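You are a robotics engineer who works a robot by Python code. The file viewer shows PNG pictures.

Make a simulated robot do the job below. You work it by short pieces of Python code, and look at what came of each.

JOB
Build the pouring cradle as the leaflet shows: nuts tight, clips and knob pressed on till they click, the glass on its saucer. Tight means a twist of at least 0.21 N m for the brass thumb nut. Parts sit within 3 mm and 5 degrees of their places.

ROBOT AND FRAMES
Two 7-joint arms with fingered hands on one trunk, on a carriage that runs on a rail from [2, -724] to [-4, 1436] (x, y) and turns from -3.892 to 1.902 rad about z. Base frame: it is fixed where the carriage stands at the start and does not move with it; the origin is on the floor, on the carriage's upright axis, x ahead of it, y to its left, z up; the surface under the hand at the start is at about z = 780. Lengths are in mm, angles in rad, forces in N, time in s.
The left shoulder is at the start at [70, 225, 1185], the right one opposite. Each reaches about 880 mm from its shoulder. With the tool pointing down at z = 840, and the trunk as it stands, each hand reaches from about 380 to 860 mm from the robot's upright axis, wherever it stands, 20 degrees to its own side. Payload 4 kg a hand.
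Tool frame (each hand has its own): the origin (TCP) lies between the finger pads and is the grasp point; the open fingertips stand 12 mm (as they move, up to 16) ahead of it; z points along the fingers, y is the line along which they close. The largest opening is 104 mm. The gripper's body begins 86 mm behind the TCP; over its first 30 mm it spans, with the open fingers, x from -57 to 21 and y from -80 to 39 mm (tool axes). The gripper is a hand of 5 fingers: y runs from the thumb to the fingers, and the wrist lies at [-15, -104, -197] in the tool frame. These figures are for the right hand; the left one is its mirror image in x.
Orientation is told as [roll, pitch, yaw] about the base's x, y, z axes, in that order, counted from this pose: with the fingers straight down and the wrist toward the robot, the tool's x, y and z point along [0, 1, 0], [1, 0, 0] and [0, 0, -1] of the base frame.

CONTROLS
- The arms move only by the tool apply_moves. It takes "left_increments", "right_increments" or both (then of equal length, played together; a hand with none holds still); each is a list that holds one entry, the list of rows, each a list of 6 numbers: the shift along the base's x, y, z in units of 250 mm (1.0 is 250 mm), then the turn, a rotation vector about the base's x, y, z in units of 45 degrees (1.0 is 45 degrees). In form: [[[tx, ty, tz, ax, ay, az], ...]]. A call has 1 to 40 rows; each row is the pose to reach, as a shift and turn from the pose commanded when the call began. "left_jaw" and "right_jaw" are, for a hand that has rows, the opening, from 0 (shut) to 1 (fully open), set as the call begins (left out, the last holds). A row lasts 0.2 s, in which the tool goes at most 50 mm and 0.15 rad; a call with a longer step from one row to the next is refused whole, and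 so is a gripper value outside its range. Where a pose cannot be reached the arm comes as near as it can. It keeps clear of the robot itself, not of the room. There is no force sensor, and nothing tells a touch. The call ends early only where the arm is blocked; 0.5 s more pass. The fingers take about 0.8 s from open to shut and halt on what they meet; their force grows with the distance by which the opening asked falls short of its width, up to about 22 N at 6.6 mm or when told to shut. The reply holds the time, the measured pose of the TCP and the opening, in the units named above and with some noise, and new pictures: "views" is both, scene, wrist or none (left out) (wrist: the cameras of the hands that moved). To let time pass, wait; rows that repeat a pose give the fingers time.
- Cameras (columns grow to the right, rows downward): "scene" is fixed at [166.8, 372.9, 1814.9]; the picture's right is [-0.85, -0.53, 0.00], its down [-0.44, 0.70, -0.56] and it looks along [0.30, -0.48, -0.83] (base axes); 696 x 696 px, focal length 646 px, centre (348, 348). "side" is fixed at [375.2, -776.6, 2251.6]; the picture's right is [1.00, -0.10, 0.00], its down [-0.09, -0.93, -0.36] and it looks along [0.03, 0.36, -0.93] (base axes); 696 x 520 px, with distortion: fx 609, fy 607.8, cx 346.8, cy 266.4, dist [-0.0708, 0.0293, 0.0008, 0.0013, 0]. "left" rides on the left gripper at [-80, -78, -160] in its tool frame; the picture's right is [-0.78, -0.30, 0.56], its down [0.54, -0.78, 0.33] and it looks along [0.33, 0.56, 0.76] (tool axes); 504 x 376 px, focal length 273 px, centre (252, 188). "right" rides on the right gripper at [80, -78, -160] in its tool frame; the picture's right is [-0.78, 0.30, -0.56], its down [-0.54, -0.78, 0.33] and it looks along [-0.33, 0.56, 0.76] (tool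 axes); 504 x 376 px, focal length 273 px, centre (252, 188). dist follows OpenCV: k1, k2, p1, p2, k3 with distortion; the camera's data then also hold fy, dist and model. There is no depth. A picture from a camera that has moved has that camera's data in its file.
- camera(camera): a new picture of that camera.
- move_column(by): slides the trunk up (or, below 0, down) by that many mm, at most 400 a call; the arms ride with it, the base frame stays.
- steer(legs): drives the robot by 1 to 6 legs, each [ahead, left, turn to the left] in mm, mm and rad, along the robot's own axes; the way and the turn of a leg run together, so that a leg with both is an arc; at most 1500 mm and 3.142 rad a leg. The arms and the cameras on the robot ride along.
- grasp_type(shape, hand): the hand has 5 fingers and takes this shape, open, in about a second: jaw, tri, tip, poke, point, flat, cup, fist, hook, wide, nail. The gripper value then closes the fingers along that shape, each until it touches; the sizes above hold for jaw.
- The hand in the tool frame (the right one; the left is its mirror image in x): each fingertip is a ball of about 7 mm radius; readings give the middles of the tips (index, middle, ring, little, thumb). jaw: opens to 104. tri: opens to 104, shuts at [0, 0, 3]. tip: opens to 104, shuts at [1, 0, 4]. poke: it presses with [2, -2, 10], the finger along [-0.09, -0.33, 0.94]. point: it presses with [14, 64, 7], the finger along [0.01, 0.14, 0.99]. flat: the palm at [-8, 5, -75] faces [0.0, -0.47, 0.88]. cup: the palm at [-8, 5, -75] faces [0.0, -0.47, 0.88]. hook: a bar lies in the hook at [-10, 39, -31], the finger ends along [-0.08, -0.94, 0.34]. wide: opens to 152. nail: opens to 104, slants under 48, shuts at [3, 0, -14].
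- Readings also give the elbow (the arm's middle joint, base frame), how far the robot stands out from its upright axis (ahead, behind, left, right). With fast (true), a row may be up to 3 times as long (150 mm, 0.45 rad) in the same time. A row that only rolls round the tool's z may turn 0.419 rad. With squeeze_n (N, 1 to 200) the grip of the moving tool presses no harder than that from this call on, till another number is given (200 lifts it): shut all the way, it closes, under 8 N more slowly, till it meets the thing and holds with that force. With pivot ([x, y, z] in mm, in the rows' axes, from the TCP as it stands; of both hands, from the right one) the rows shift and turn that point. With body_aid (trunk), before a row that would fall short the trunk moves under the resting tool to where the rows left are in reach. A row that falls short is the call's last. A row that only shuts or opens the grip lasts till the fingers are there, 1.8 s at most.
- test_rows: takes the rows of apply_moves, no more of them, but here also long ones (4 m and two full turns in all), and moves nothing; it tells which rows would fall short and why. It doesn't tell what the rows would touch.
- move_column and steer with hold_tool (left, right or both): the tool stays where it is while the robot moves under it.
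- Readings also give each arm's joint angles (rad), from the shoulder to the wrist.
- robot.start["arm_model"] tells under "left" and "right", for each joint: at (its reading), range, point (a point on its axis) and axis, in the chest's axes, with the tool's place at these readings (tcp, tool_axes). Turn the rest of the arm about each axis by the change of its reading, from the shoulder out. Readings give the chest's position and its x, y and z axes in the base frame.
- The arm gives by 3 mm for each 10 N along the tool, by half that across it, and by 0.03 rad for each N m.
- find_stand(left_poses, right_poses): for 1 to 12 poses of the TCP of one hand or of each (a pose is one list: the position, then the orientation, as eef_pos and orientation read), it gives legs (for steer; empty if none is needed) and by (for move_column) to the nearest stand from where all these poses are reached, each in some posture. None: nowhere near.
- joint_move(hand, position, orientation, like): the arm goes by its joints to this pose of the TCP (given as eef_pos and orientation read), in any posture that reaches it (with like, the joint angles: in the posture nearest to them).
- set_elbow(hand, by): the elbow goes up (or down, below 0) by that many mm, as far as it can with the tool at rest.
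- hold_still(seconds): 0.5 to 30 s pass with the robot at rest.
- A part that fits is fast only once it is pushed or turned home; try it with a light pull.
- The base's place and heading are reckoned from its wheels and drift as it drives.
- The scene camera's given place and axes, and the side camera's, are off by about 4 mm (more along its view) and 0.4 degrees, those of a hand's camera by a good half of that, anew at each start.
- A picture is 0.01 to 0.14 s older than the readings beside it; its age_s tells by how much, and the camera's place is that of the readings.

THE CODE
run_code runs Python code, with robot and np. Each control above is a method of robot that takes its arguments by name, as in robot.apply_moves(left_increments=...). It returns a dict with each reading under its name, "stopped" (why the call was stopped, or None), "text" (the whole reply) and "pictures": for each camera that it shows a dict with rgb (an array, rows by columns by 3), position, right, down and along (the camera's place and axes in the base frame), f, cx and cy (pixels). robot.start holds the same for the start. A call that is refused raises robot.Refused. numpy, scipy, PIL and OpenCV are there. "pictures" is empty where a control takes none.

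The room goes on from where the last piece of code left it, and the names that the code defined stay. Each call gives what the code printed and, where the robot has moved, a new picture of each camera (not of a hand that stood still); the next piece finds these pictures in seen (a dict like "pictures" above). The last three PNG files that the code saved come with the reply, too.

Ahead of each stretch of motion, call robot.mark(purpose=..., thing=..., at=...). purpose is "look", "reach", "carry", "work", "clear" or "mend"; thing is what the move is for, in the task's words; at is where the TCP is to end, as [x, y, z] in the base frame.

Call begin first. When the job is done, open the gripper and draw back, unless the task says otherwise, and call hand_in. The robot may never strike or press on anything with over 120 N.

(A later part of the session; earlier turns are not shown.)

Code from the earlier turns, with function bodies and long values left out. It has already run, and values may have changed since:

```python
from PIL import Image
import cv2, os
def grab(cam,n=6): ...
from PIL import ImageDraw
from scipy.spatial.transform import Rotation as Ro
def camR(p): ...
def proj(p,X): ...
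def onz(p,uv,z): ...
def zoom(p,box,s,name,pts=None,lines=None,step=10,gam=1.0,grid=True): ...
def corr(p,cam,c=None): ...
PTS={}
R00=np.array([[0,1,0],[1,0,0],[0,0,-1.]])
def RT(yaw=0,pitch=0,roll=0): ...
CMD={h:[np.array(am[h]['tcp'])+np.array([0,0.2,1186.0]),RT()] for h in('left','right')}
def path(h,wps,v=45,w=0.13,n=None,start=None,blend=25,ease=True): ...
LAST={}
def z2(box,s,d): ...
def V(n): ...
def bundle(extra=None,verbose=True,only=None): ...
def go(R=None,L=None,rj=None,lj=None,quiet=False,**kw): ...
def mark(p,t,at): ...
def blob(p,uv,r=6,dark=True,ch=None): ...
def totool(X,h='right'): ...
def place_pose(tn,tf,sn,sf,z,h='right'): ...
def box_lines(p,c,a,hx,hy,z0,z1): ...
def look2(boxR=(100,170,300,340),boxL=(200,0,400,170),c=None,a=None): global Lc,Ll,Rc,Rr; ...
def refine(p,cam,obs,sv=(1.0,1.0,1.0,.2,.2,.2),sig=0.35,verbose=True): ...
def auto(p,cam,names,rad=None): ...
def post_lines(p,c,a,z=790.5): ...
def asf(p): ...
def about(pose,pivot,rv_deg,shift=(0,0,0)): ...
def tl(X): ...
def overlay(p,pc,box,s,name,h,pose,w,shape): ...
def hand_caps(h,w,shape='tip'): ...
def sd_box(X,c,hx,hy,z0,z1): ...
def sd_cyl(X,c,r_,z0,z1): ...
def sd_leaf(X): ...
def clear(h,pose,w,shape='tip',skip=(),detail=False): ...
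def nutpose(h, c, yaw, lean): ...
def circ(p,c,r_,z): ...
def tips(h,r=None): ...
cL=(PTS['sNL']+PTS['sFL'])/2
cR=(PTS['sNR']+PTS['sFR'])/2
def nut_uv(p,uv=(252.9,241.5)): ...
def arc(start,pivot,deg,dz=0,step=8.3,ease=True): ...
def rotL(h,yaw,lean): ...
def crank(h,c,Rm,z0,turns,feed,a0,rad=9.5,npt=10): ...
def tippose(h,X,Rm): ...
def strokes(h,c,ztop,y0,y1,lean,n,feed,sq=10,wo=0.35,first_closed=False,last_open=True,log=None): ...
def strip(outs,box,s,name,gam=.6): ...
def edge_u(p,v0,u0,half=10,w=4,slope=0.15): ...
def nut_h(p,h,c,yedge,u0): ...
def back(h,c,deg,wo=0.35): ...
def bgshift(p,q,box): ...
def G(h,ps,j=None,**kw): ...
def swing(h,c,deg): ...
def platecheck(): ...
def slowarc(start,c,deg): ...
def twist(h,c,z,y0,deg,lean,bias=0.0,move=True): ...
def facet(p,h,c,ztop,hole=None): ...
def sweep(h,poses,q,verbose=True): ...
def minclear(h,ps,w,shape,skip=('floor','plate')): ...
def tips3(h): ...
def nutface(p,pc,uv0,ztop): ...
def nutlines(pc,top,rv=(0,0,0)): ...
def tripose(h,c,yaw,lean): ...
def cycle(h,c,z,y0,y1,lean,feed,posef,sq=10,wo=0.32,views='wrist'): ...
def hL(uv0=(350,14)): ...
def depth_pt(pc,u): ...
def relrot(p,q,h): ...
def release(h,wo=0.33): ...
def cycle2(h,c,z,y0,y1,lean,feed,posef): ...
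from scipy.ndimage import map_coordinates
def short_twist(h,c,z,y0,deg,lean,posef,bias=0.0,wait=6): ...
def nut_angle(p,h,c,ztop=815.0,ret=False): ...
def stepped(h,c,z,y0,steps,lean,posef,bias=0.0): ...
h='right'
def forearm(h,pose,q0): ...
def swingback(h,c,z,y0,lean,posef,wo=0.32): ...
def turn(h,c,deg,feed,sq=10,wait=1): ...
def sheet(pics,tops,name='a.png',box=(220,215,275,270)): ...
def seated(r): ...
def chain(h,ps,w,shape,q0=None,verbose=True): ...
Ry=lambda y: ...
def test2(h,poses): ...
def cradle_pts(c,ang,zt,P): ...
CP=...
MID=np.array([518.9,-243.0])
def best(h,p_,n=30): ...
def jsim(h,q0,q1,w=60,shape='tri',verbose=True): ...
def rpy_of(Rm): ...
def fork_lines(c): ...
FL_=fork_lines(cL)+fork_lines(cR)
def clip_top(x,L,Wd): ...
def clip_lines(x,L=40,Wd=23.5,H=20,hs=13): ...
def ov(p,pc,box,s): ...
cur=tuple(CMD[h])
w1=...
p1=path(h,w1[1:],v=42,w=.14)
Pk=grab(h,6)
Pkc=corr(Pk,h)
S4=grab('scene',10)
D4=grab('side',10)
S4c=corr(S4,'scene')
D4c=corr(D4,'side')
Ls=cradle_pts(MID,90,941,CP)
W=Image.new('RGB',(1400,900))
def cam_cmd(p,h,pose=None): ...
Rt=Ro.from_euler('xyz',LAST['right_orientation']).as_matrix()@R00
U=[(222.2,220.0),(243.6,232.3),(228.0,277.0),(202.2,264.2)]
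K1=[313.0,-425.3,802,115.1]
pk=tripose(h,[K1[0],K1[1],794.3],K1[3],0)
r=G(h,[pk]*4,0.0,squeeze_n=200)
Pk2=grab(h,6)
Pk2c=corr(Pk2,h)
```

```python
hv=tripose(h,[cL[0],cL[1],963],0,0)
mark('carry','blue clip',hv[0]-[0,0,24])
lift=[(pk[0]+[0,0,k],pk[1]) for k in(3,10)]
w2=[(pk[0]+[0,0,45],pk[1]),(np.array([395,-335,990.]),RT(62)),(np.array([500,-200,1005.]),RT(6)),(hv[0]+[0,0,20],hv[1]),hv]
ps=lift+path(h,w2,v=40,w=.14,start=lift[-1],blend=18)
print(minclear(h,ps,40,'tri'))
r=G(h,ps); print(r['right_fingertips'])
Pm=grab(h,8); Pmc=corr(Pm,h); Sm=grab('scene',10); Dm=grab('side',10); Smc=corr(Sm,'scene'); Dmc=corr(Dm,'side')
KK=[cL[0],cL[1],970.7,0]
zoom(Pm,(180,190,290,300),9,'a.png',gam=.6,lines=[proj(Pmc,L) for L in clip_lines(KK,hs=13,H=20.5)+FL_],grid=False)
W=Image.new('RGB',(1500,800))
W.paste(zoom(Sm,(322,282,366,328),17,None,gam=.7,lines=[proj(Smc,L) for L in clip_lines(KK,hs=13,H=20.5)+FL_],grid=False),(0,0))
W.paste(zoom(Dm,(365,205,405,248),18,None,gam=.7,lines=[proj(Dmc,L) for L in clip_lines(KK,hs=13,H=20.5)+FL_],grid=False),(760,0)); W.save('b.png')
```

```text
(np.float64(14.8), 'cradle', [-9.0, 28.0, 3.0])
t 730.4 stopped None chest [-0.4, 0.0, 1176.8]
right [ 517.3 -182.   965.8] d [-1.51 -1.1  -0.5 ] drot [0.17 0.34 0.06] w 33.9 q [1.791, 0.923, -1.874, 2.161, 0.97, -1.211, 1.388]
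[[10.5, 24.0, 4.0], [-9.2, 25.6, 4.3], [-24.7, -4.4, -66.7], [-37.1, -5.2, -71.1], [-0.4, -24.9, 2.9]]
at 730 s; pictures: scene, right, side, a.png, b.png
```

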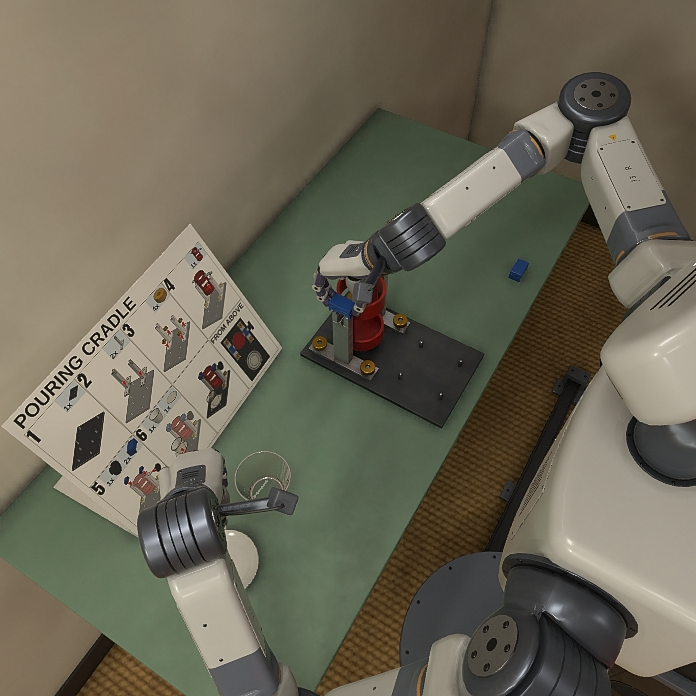

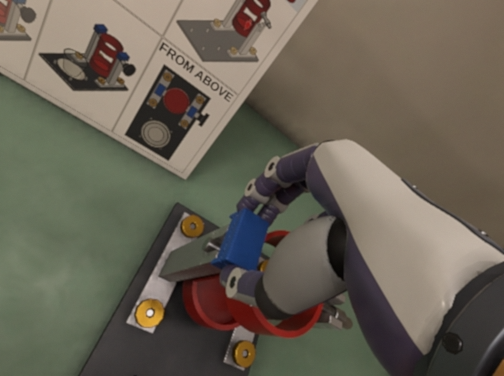

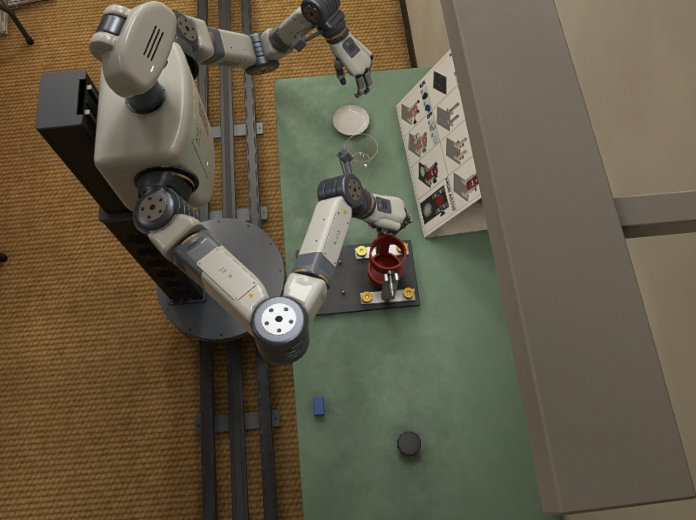

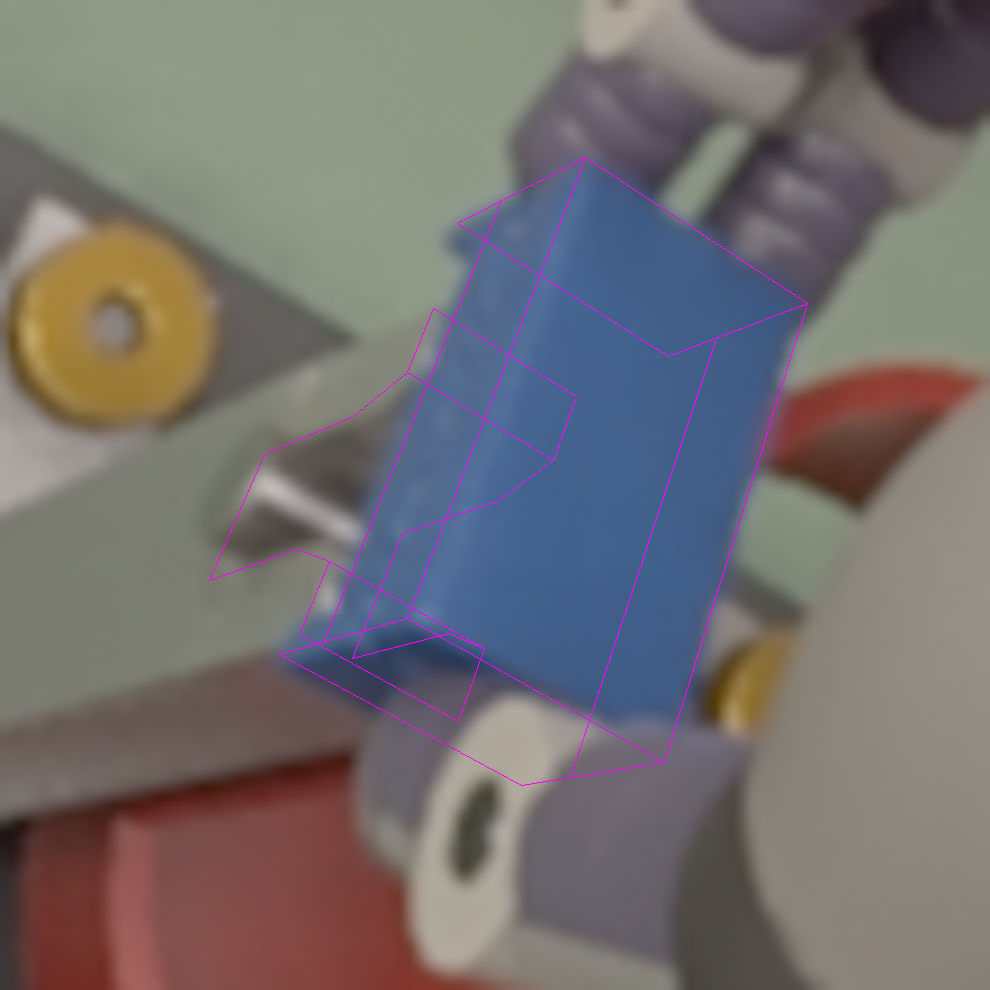

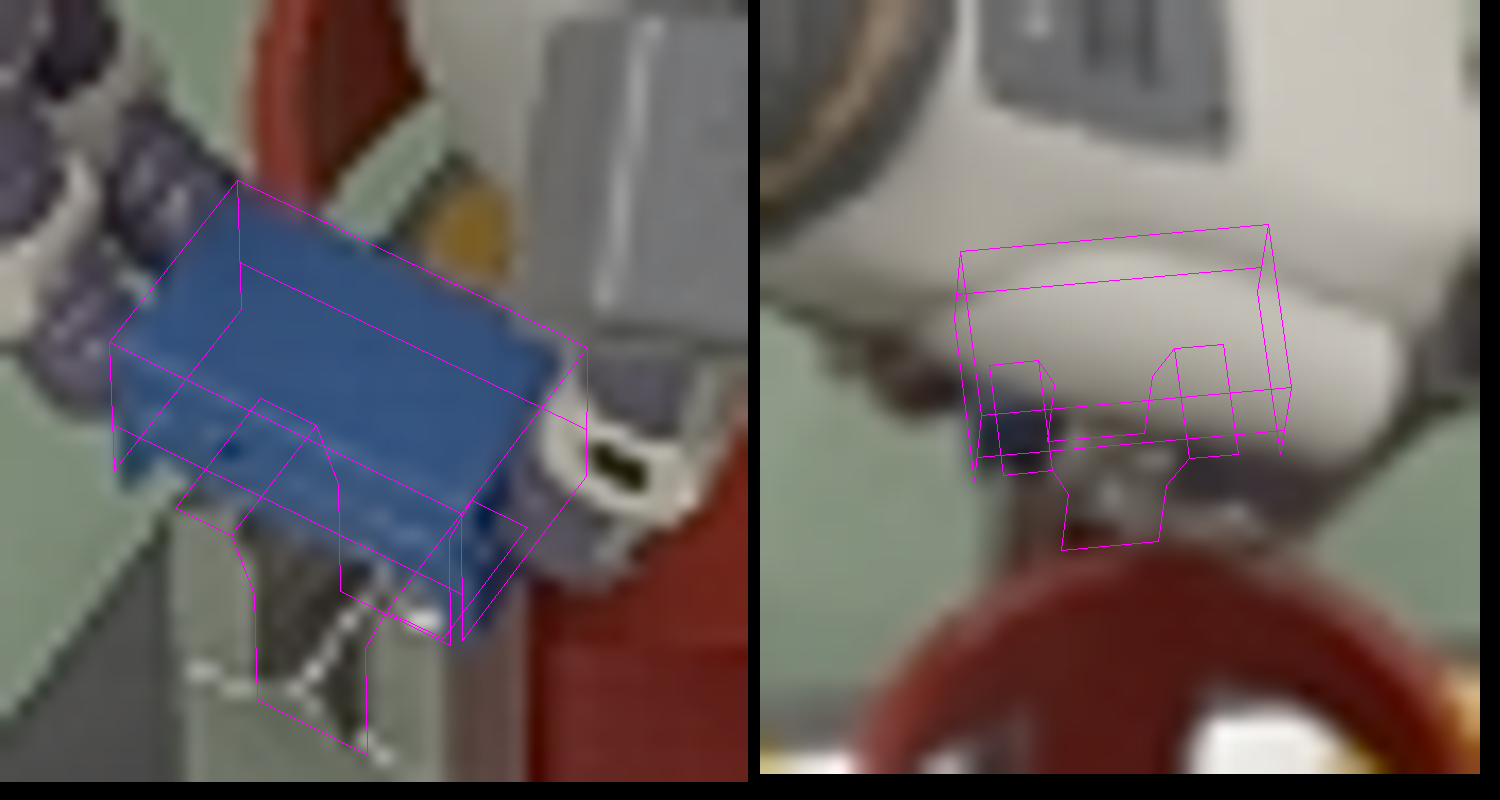

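```python
def rect(p,pc,c,z,half=32,res=0.08,gam=.6,ang=0):
    g=np.arange(-half,half,res); Yv,Xv=np.meshgrid(-g,-g)   # up=+X, left=+Y
    ca,sa=np.cos(np.radians(ang)),np.sin(np.radians(ang))
    uv=proj(pc,np.c_[c[0]+(ca*Xv-sa*Yv).ravel(),c[1]+(sa*Xv+ca*Yv).ravel(),np.full(Xv.size,z)])
    im=np.stack([map_coordinates(p['f32'][...,j],[uv[:,1]-.5,uv[:,0]-.5],order=3) for j in range(3)],1).reshape(*Xv.shape,3)
    return im,g
def rect_im(im,g,boxes=(),gam=.6):
    I=Image.fromarray((255*np.clip(im/255,0,1)**gam).astype(np.uint8)); d=ImageDraw.Draw(I); s=len(g)/(g[-1]-g[0]); o=len(g)/2
    for L,Wd in boxes: d.rectangle([o-Wd/2*s,o-L/2*s,o+Wd/2*s,o+L/2*s],outline=(255,0,255))
    return I
def blue_edges(im,g):
    b=im[...,2]/(im.sum(2)+1e-3); res=g[1]-g[0]; out={}
    gy=np.gradient(cv2.GaussianBlur(b.astype(np.float32),(0,0),4),axis=1); gx=np.gradient(cv2.GaussianBlur(b.astype(np.float32),(0,0),4),axis=0)
    idx=lambda v:int((-v-g[0])/res)
    pts=[(x,-g[idx(-8)+gy[idx(x),idx(-8):idx(-17)].argmin()]) for x in np.arange(-14,17,1.0)]
    pts=np.array(pts); k=np.polyfit(pts[:,0],pts[:,1],1); print('right edge y=%.2f at x=0, angle %.2f deg'%(k[1],np.degrees(k[0])),np.std(pts[:,1]-np.polyval(k,pts[:,0])).round(2))
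    pts=[(y,-g[idx(25)+gx[idx(25):idx(16),idx(y)].argmax()]) for y in np.arange(-9,9.1,1.0)]
    pts=np.array(pts); k=np.polyfit(pts[:,0],pts[:,1],1); print('far edge x=%.2f at y=0, angle %.2f deg'%(k[1],-np.degrees(k[0])),np.std(pts[:,1]-np.polyval(k,pts[:,0])).round(2))
def refine_nuts(p,pc,names,guess=None):
    obs=[]
    for k in names:
        c_=PTS[k][:2]; a_=nut_angle(p,h,c_); X=np.r_[c_+a_[2],815]; obs.append((np.r_[c_,815],proj(corr(p,h),X)[0])); print(k,a_)
    return refine(p,h,obs)
Pr=refine_nuts(Pm,Pmc,['sFL','sNL','sNR'])
im1,g=rect(Pm,Pr,cL,970.2); blue_edges(im1,g)
im2,g=rect(Sm,Smc,cL,970.2); blue_edges(im2,g)
W=Image.new('RGB',(1600,800)); W.paste(rect_im(im1,g,[(40,23.5)]),(0,0)); W.paste(rect_im(im2,g,[(40,23.5)]),(800,0)); W.save('a.png')
zoom(Pm,(190,210,250,280),13,'b.png',gam=.6,lines=[proj(Pr,L) for L in FL_],grid=False)
```

```text
sFL (np.float64(4.7), 18, array([ 0. , -0.2]))
sNL (np.float64(0.5), 59, array([ 0.1, -0. ]))
sNR (np.float64(29.1), 41, array([0.1, 0.4]))
refine right [ 0.02 -0.16 -0.36  0.01  0.    0.04] res 0.12126354763179847
right edge y=-12.56 at x=0, angle 3.30 deg 0.84
far edge x=20.75 at y=0, angle 0.19 deg 0.5
right edge y=-11.90 at x=0, angle -5.15 deg 1.27
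far edge x=20.98 at y=0, angle 0.72 deg 1.24
at 730 s; pictures: a.png, b.png
```

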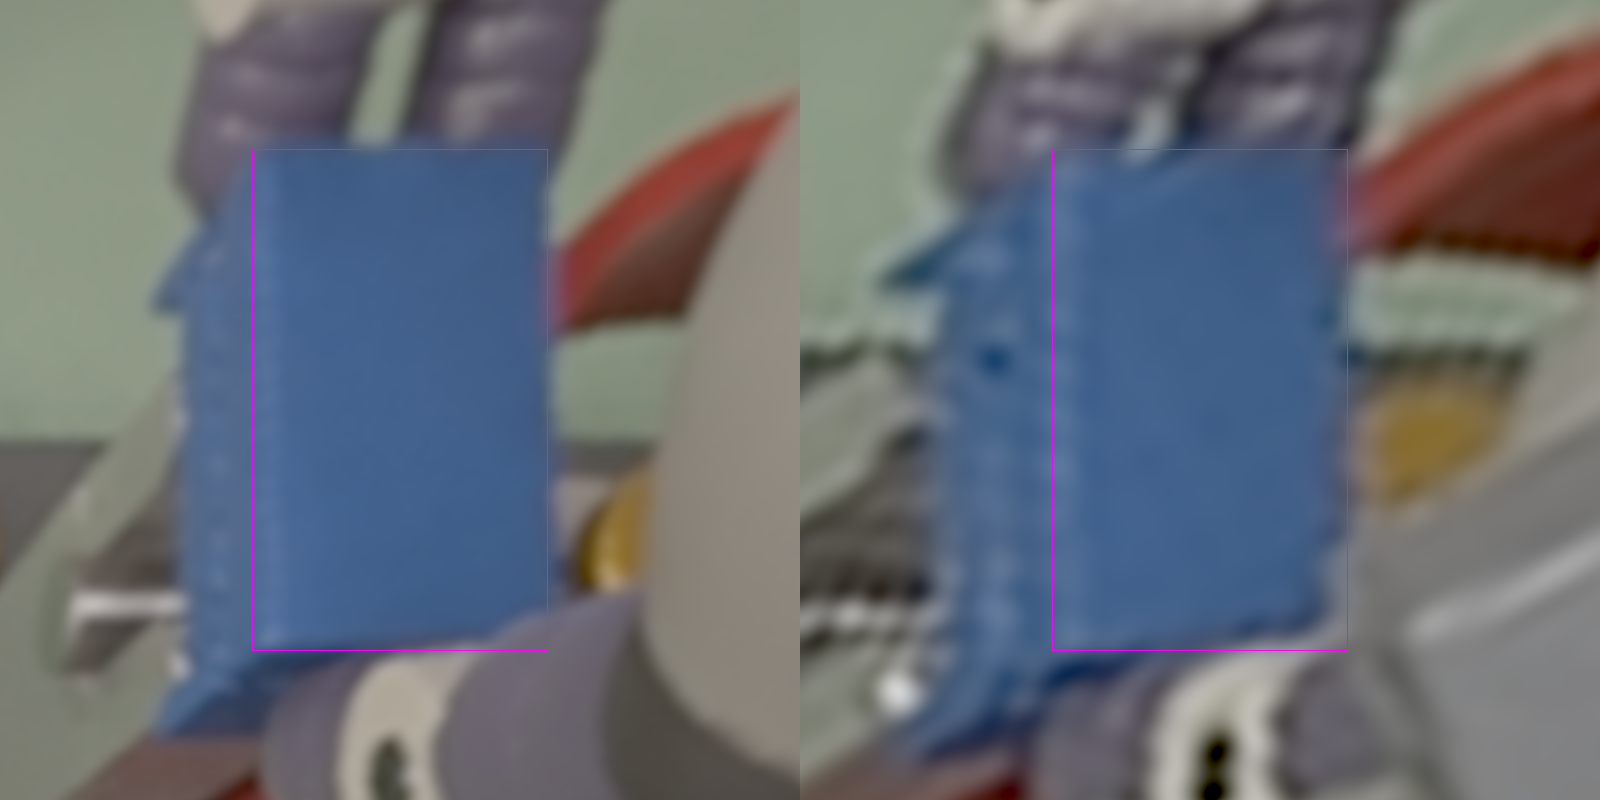

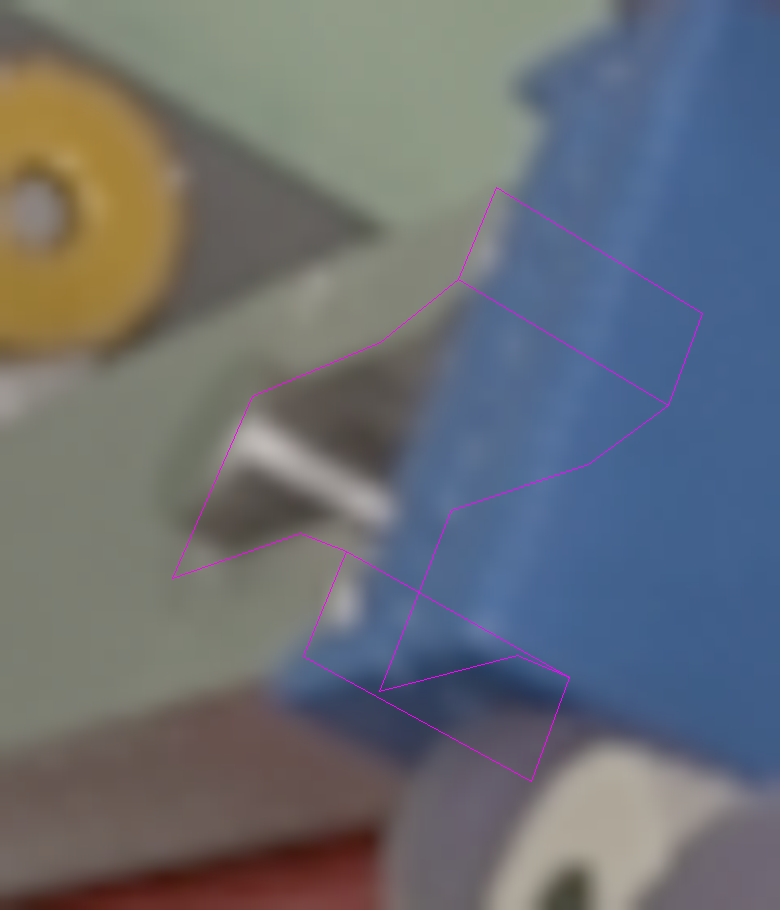

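```python
cur=tuple(CMD[h]); off=np.array([-0.4,0.2,0])
def dd(r): return (np.array(r[h+'_eef_pos'])-CMD[h][0]).round(1)
def clipshot(p,c,ztop,box=(180,190,290,300),s=7):
    pc=refine_nuts(p,None,NUTS); return zoom(p,box,s,None,gam=.6,lines=[proj(pc,L) for L in clip_lines([c[0],c[1],ztop,0],hs=13.5,H=20.5)],grid=False)
NUTS=['sFL','sNL','sNR']
ps=[about(cur,[*cL,0],[0,0,-1.2*k],off*k+[0,0,-z]) for k,z in((.7,2),(1,5),(1,8),(1,11),(1,14),(1,17))]
r=G(h,ps); print(r['right_fingertips'])
Pn=grab(h,6); Sn=grab('scene',8)
W=Image.new('RGB',(1540,790)); W.paste(clipshot(Pn,cL,953.3),(0,0))
W.paste(zoom(Sn,(322,286,366,332),17,None,gam=.7,lines=[proj(corr(Sn,'scene'),L) for L in clip_lines([*cL,953.3,0],hs=13.5,H=20.5)],grid=False),(780,0)); W.save('a.png')
```

```text
Traceback (most recent call last):
  File "code123", line 7, in <module>
    ps=[about(cur,[*cL,0],[0,0,-1.2*k],off*k+[0,0,-z]) for k,z in((.7,2),(1,5),(1,8),(1,11),(1,14),(1,17))]
        ~~~~~^^^^^^^^^^^^^^^^^^^^^^^^^^^^^^^^^^^^^^^^^
  File "code29", line 3, in about
    Q=Ro.from_rotvec(np.radians(rv_deg)).as_matrix(); return (np.array(pivot)+Q@(pose[0]-np.array(pivot))+np.array(shift),Q@pose[1])
                                                                                 ~~~~~~~^~~~~~~~~~~~~~~~
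ValueError: operands could not be broadcast together with shapes (3,) (4,)
at 730 s; pictures: none, as the robot has not moved
```

```python
print(cL,cR); cl=np.array(cL[:2]); cr=np.array(cR[:2])
ps=[about(cur,[*cl,0],[0,0,-1.2*k],off*k+[0,0,-z]) for k,z in((.7,2),(1,5),(1,8),(1,11),(1,14),(1,17))]
r=G(h,ps); print(r['right_fingertips'])
Pn=grab(h,6); Sn=grab('scene',8)
W=Image.new('RGB',(1540,790)); W.paste(clipshot(Pn,cl,953.3),(0,0))
W.paste(zoom(Sn,(322,286,366,332),17,None,gam=.7,lines=[proj(corr(Sn,'scene'),L) for L in clip_lines([*cl,953.3,0],hs=13.5,H=20.5)],grid=False),(780,0)); W.save('a.png')
```

```text
[ 518.81 -180.9   812.33] [ 518.99 -304.97  812.34]
t 732.1 stopped None chest [-0.4, 0.5, 1176.9]
right [ 518.7 -179.7  952.9] d [0.29 1.   3.6 ] drot [-0.   -0.23  0.11] w 33.6 q [1.754, 0.915, -1.883, 2.161, 0.915, -1.216, 1.433]
[[10.5, 24.0, 4.0], [-9.3, 24.6, 2.6], [-24.7, -4.4, -66.7], [-37.1, -5.2, -71.1], [-1.4, -26.3, 3.9]]
sFL (np.float64(28.7), 23, array([-1.6, -1.6]))
sNL (np.float64(29.5), 66, array([-1.6, -1.5]))
sNR (np.float64(0.9), 20, array([-1.5, -1.2]))
refine right [-0.33 -1.09 -0.13 -0.16  0.03 -0.05] res 0.1997181497616225
at 732 s; pictures: scene, right, side, a.png
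```

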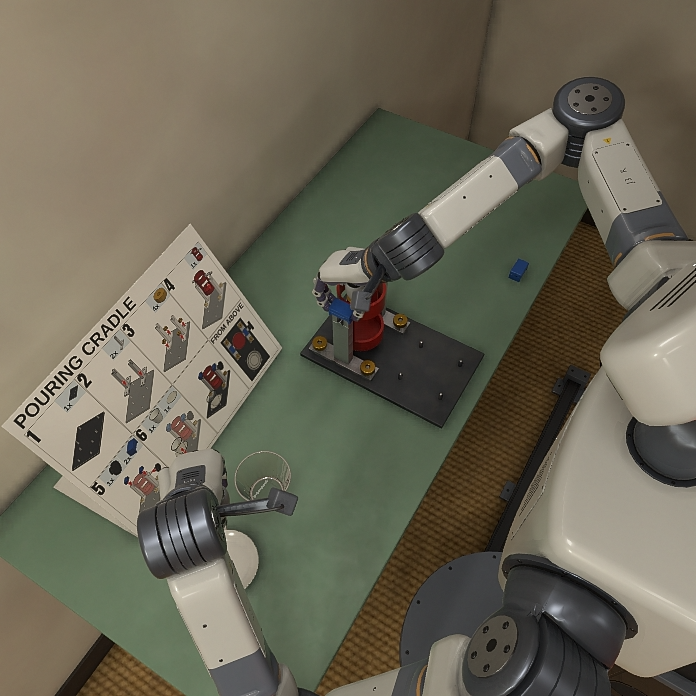

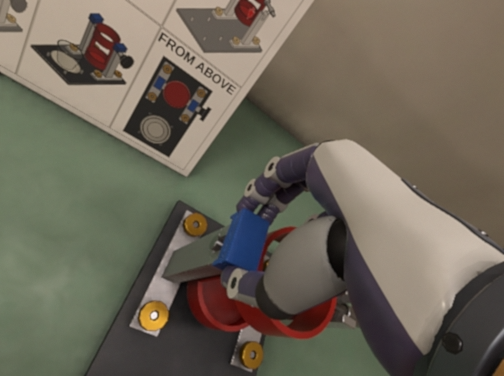

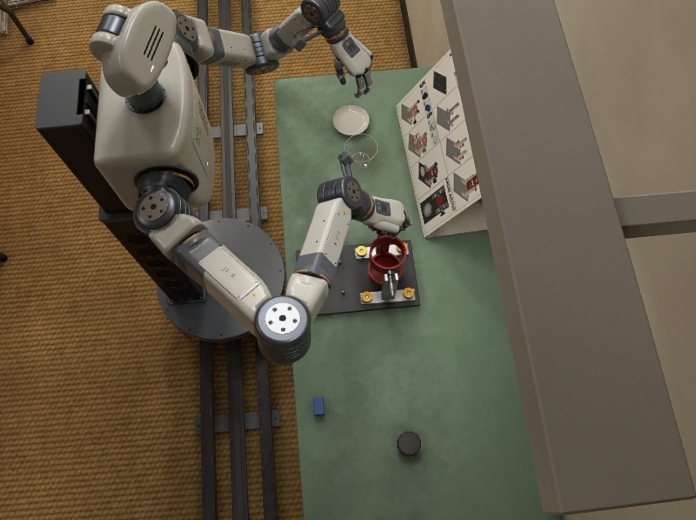

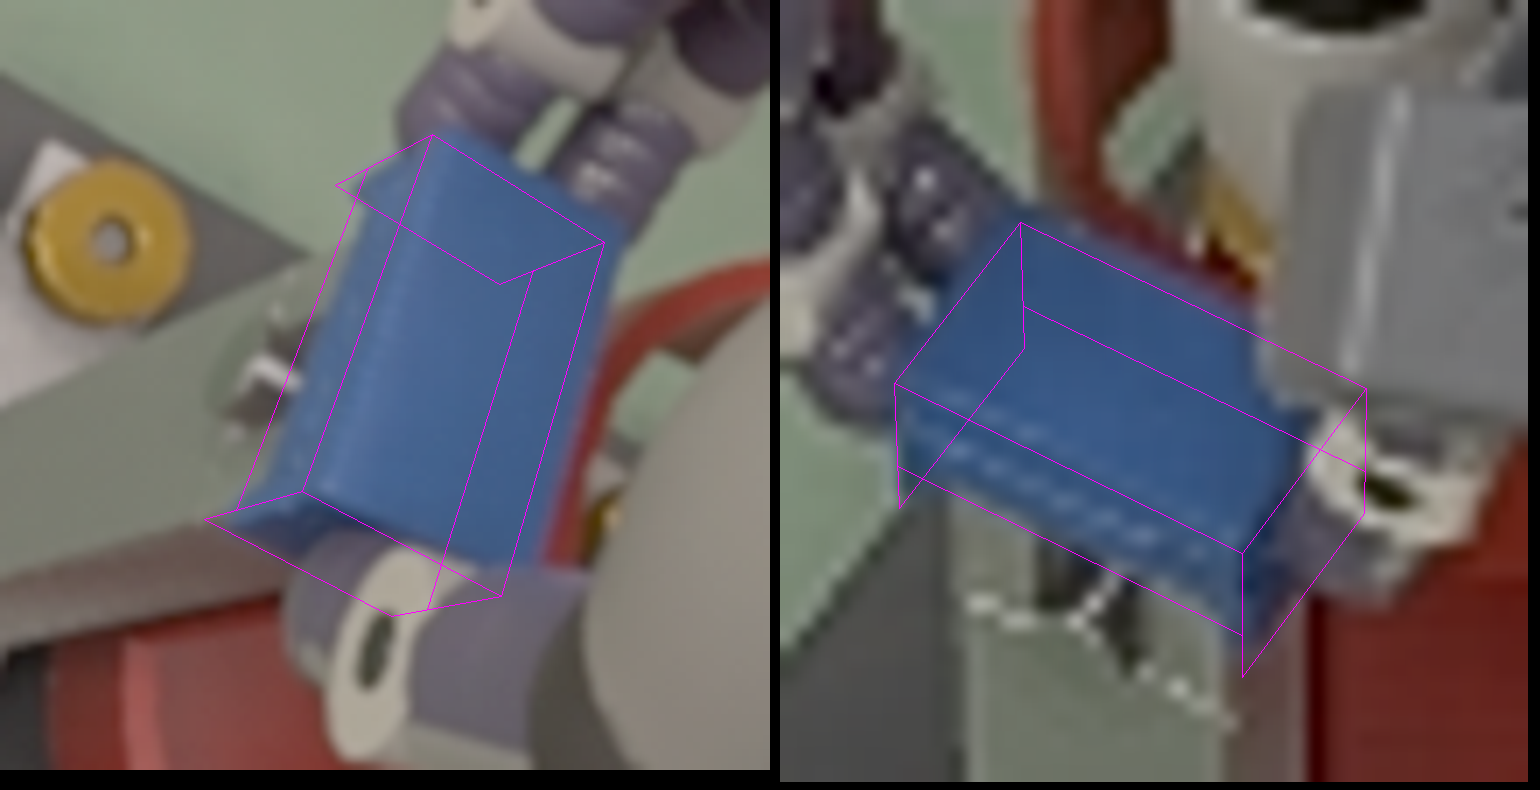

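```python
mark('work','blue clip',CMD[h][0]-[0,0,8])
cur=tuple(CMD[h])
r=G(h,[(cur[0]+[0,0,-z],cur[1]) for z in(1.5,3,4)]); print(r['right_fingertips'])
Pn2=grab(h,6); Sn2=grab('scene',8)
def two(P_,S_,c,zt,name='a.png',sbox=(322,286,366,332)):
    W=Image.new('RGB',(1540,790)); W.paste(clipshot(P_,c,zt),(0,0))
    W.paste(zoom(S_,sbox,17,None,gam=.7,lines=[proj(corr(S_,'scene'),L) for L in clip_lines([*c,zt,0],hs=13.5,H=20.5)],grid=False),(780,0)); W.save(name)
two(Pn2,Sn2,cl,957.3)
```

```text
t 733.0 stopped None chest [-0.2, 0.1, 1176.8]
right [ 519.4 -181.4  946.6] d [ 0.99 -0.7   1.3 ] drot [-0.06 -0.11  0.17] w 33.9 q [1.744, 0.913, -1.887, 2.157, 0.906, -1.213, 1.438]
[[10.5, 24.0, 4.0], [-8.7, 25.5, 3.6], [-24.7, -4.4, -66.7], [-37.1, -5.2, -71.1], [-1.4, -26.3, 3.9]]
sFL (np.float64(27.8), 20, array([ 0.8, -1.1]))
sNL (np.float64(1.3), 63, array([ 0.6, -0.9]))
sNR (np.float64(27.8), 10, array([ 0.7, -0.9]))
refine right [-0.45 -0.06 -0.33  0.04  0.1  -0.  ] res 0.14018327630577687
at 733 s; pictures: scene, right, side, a.png
```

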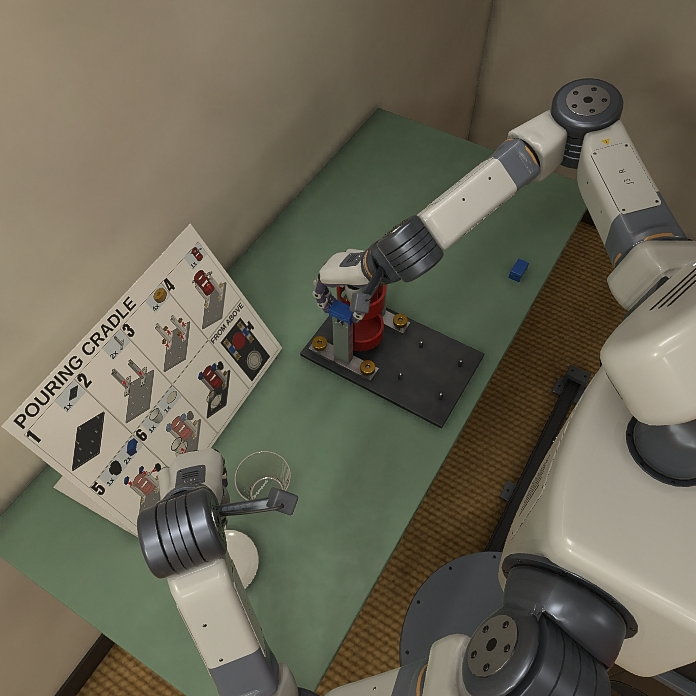

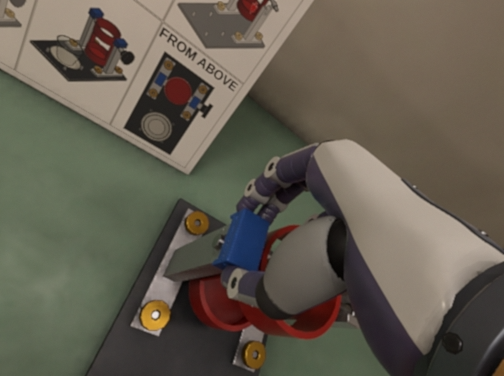

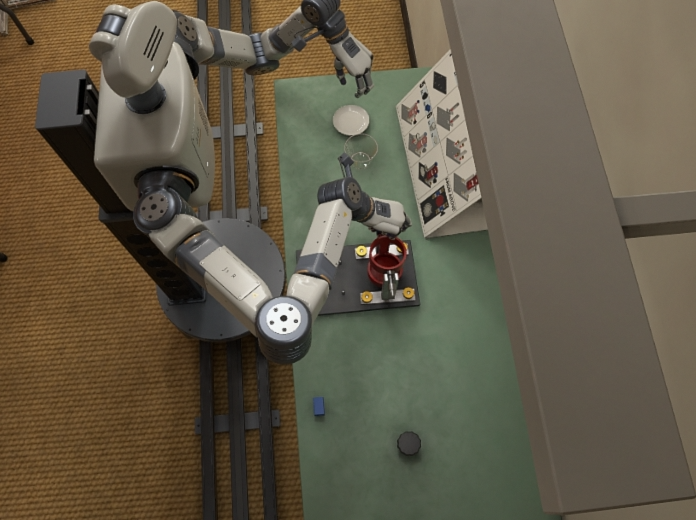

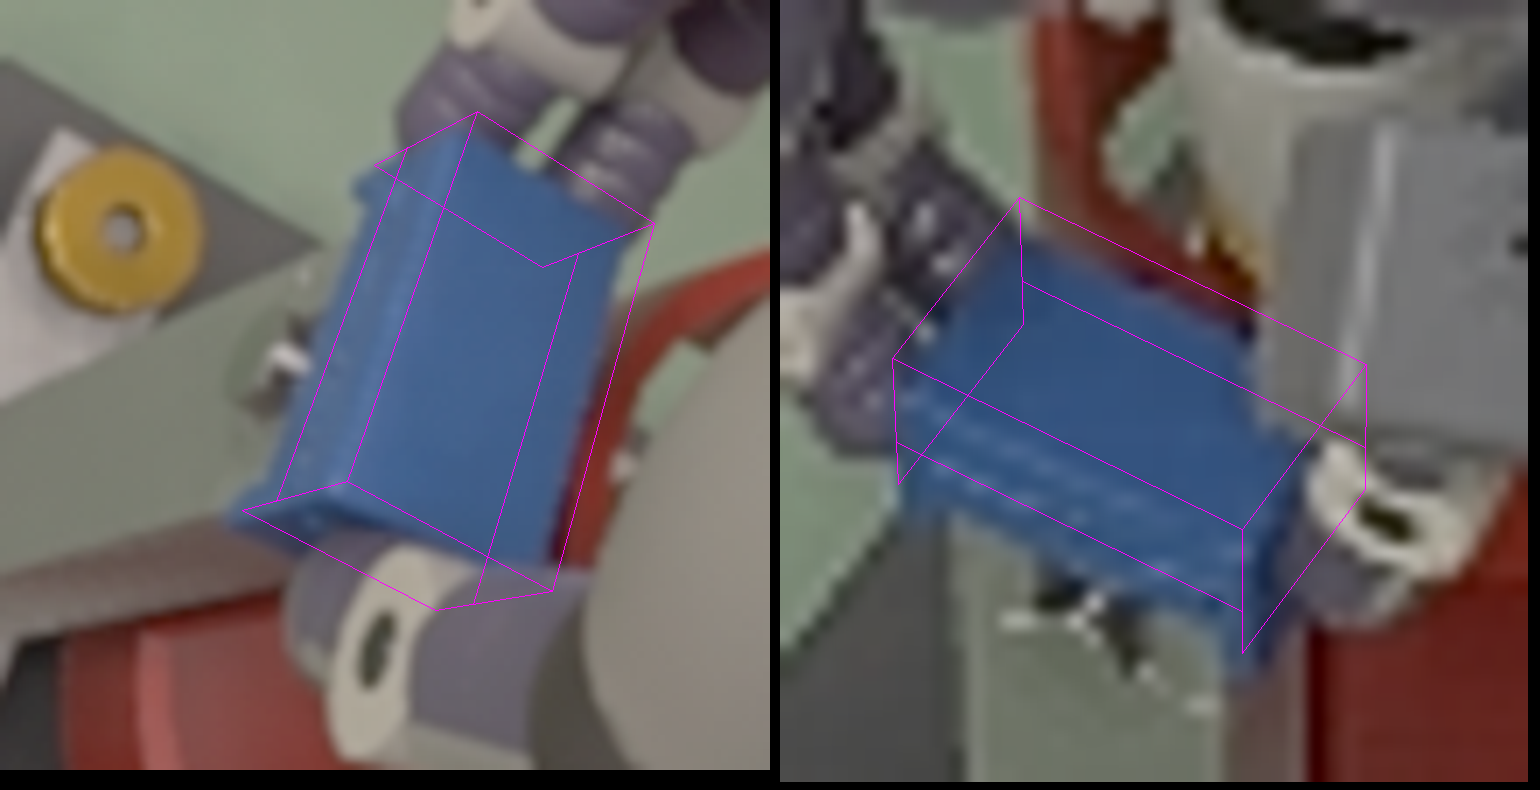

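```python
cur=tuple(CMD[h])
r=G(h,[(cur[0]+[0,0,-z],cur[1]) for z in(2,4,6,7)]); print(r['right_fingertips'])
Pn3=grab(h,6); Sn3=grab('scene',8)
two(Pn3,Sn3,cl,948)
```

```text
t 734.1 stopped None chest [-0.6, 0.0, 1177.1]
right [ 519.5 -180.8  945. ] d [ 1.09 -0.1   6.7 ] drot [ 0.11 -0.29 -0.  ] w 34.2 q [1.737, 0.913, -1.887, 2.157, 0.894, -1.21, 1.443]
[[10.5, 24.0, 4.0], [-8.7, 25.5, 3.6], [-24.7, -4.4, -66.7], [-37.1, -5.2, -71.1], [-1.0, -24.8, 2.0]]
sFL (np.float64(28.4), 18, array([-0.9, -0.2]))
sNL (np.float64(1.0), 72, array([-0.8, -0.2]))
sNR (np.float64(23.3), 30, array([-0.5,  0.3]))
refine right [ 0.07 -0.59 -0.25 -0.03 -0.05 -0.03] res 0.1808751003986231
at 734 s; pictures: scene, side, a.png
```

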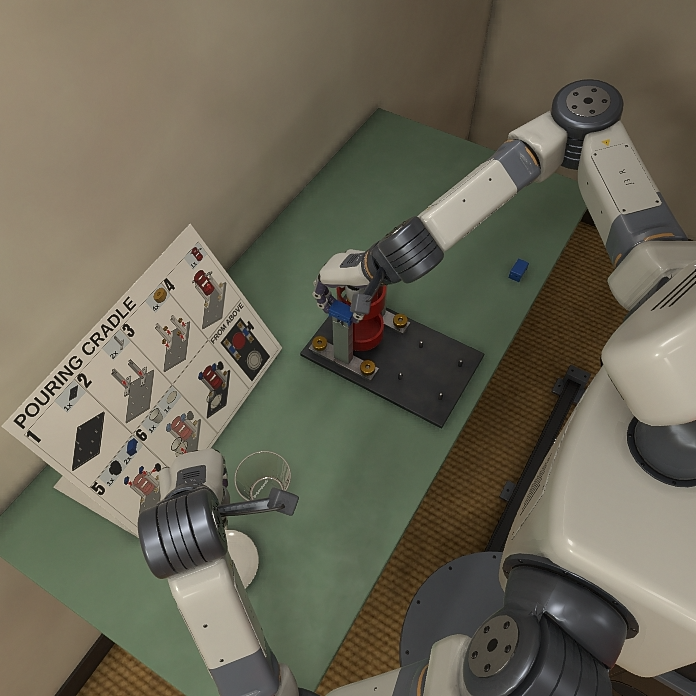

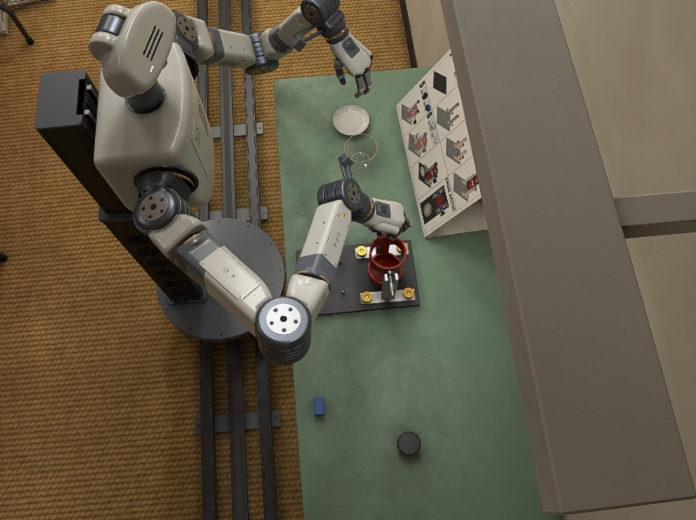

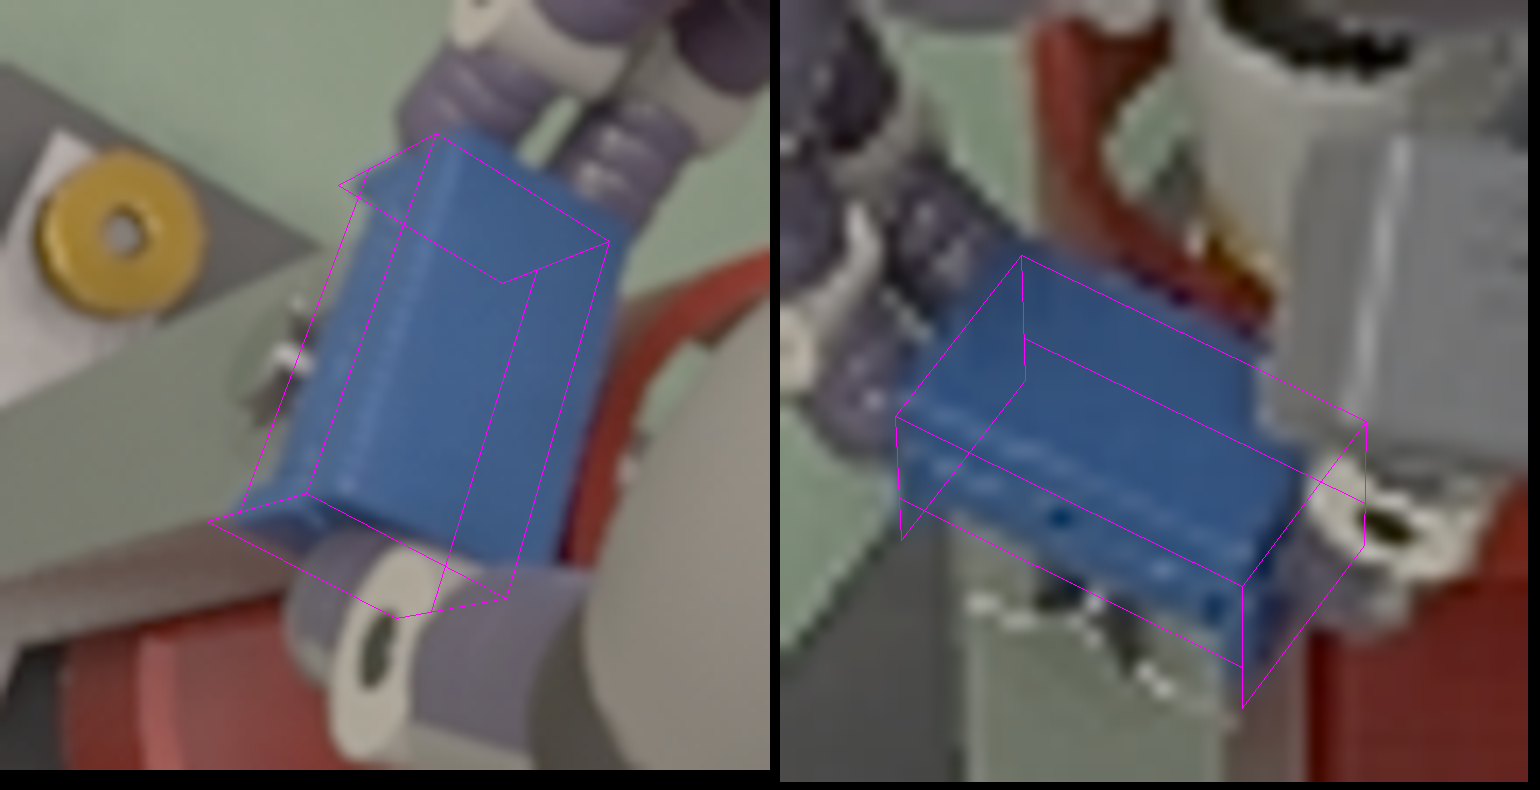

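```python
cur=tuple(CMD[h])
r=G(h,[(cur[0]+[0,0,-z],cur[1]) for z in(2,4,5)]); print(r['right_fingertips'])
Pn4=grab(h,6); Sn4=grab('scene',8)
two(Pn4,Sn4,cl,951.5)
```

```text
t 735.0 stopped None chest [-1.6, 0.2, 1177.1]
right [ 518.3 -180.3  943.2] d [-0.11  0.4   9.9 ] drot [ 0.22 -0.52  0.06] w 34.3 q [1.73, 0.913, -1.885, 2.155, 0.883, -1.208, 1.445]
[[10.5, 24.0, 4.0], [-8.7, 25.5, 3.6], [-24.7, -4.4, -66.7], [-37.1, -5.2, -71.1], [-0.9, -25.9, 2.9]]
sFL (np.float64(29.2), 25, array([-0.8, -0.4]))
sNL (np.float64(29.9), 66, array([-0.6, -0.2]))
sNR (np.float64(28.0), 33, array([-0.5,  0.2]))
refine right [ 0.05 -0.51 -0.32 -0.05 -0.02  0.  ] res 0.1351301814784165
at 735 s; pictures: scene, side, a.png
```

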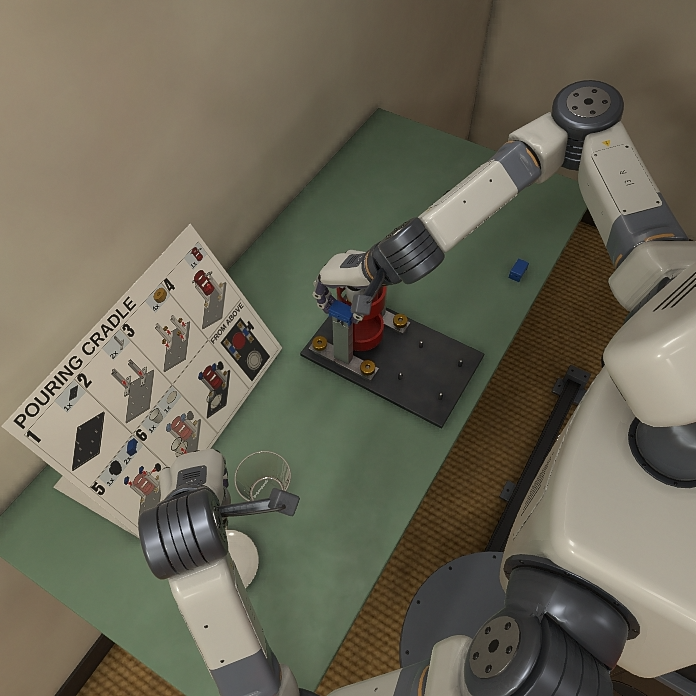

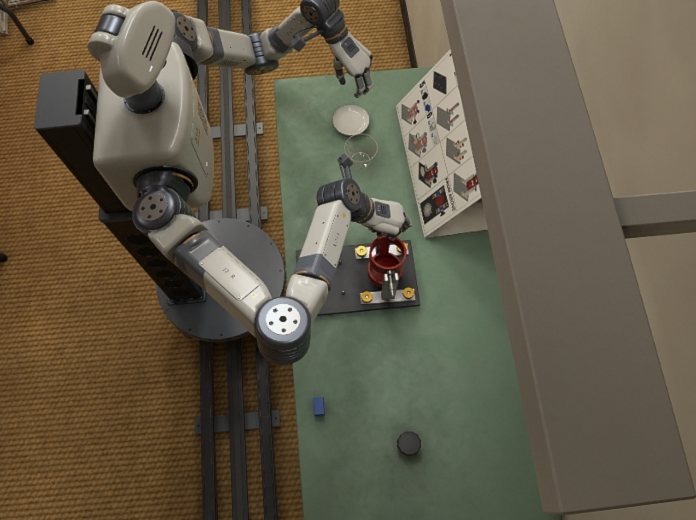

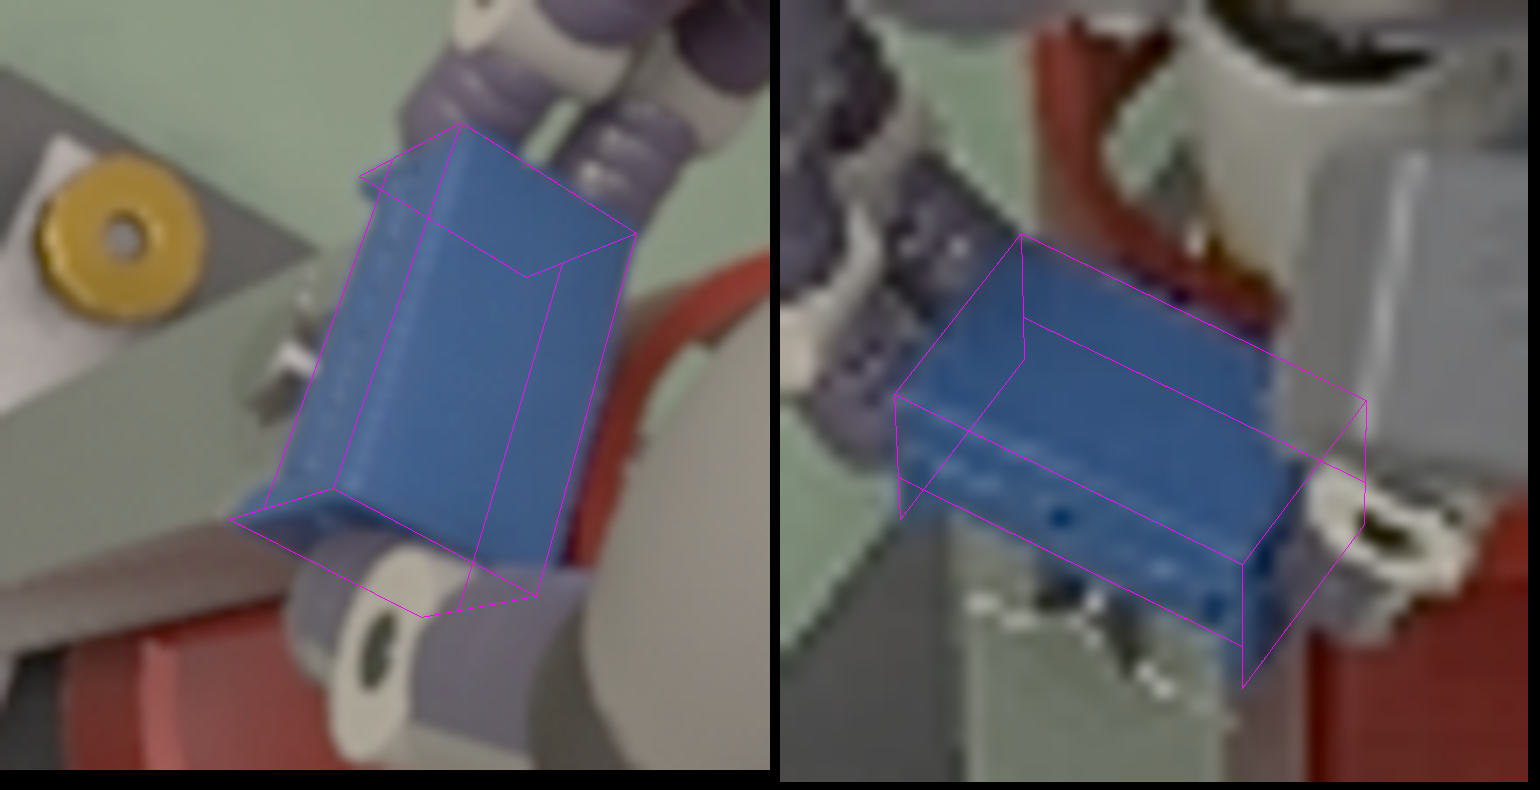

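```python
cur=tuple(CMD[h])
r=G(h,[(cur[0]+[0,0,z],cur[1]) for z in(4,8,11,13,14)]); print(r['right_fingertips'])
Pn5=grab(h,6); Sn5=grab('scene',8)
two(Pn5,Sn5,cl,951)
```

```text
t 736.2 stopped None chest [0.8, -0.2, 1177.7]
right [ 519.6 -182.   945.6] d [ 1.19 -1.3  -1.7 ] drot [ 0.06 -0.    0.17] w 33.1 q [1.737, 0.915, -1.878, 2.159, 0.902, -1.218, 1.436]
[[8.5, 25.3, 4.2], [-8.7, 25.5, 3.6], [-24.7, -4.4, -66.7], [-37.1, -5.2, -71.1], [-1.5, -25.5, 2.8]]
sFL (np.float64(28.8), 17, array([-1.4, -0.8]))
sNL (np.float64(1.1), 65, array([-1.6, -0.7]))
sNR (np.float64(29.9), 22, array([-1.5, -0.8]))
refine right [-0.1  -0.72  0.39 -0.14 -0.   -0.04] res 0.16260431844079903
at 736 s; pictures: scene, side, a.png
```

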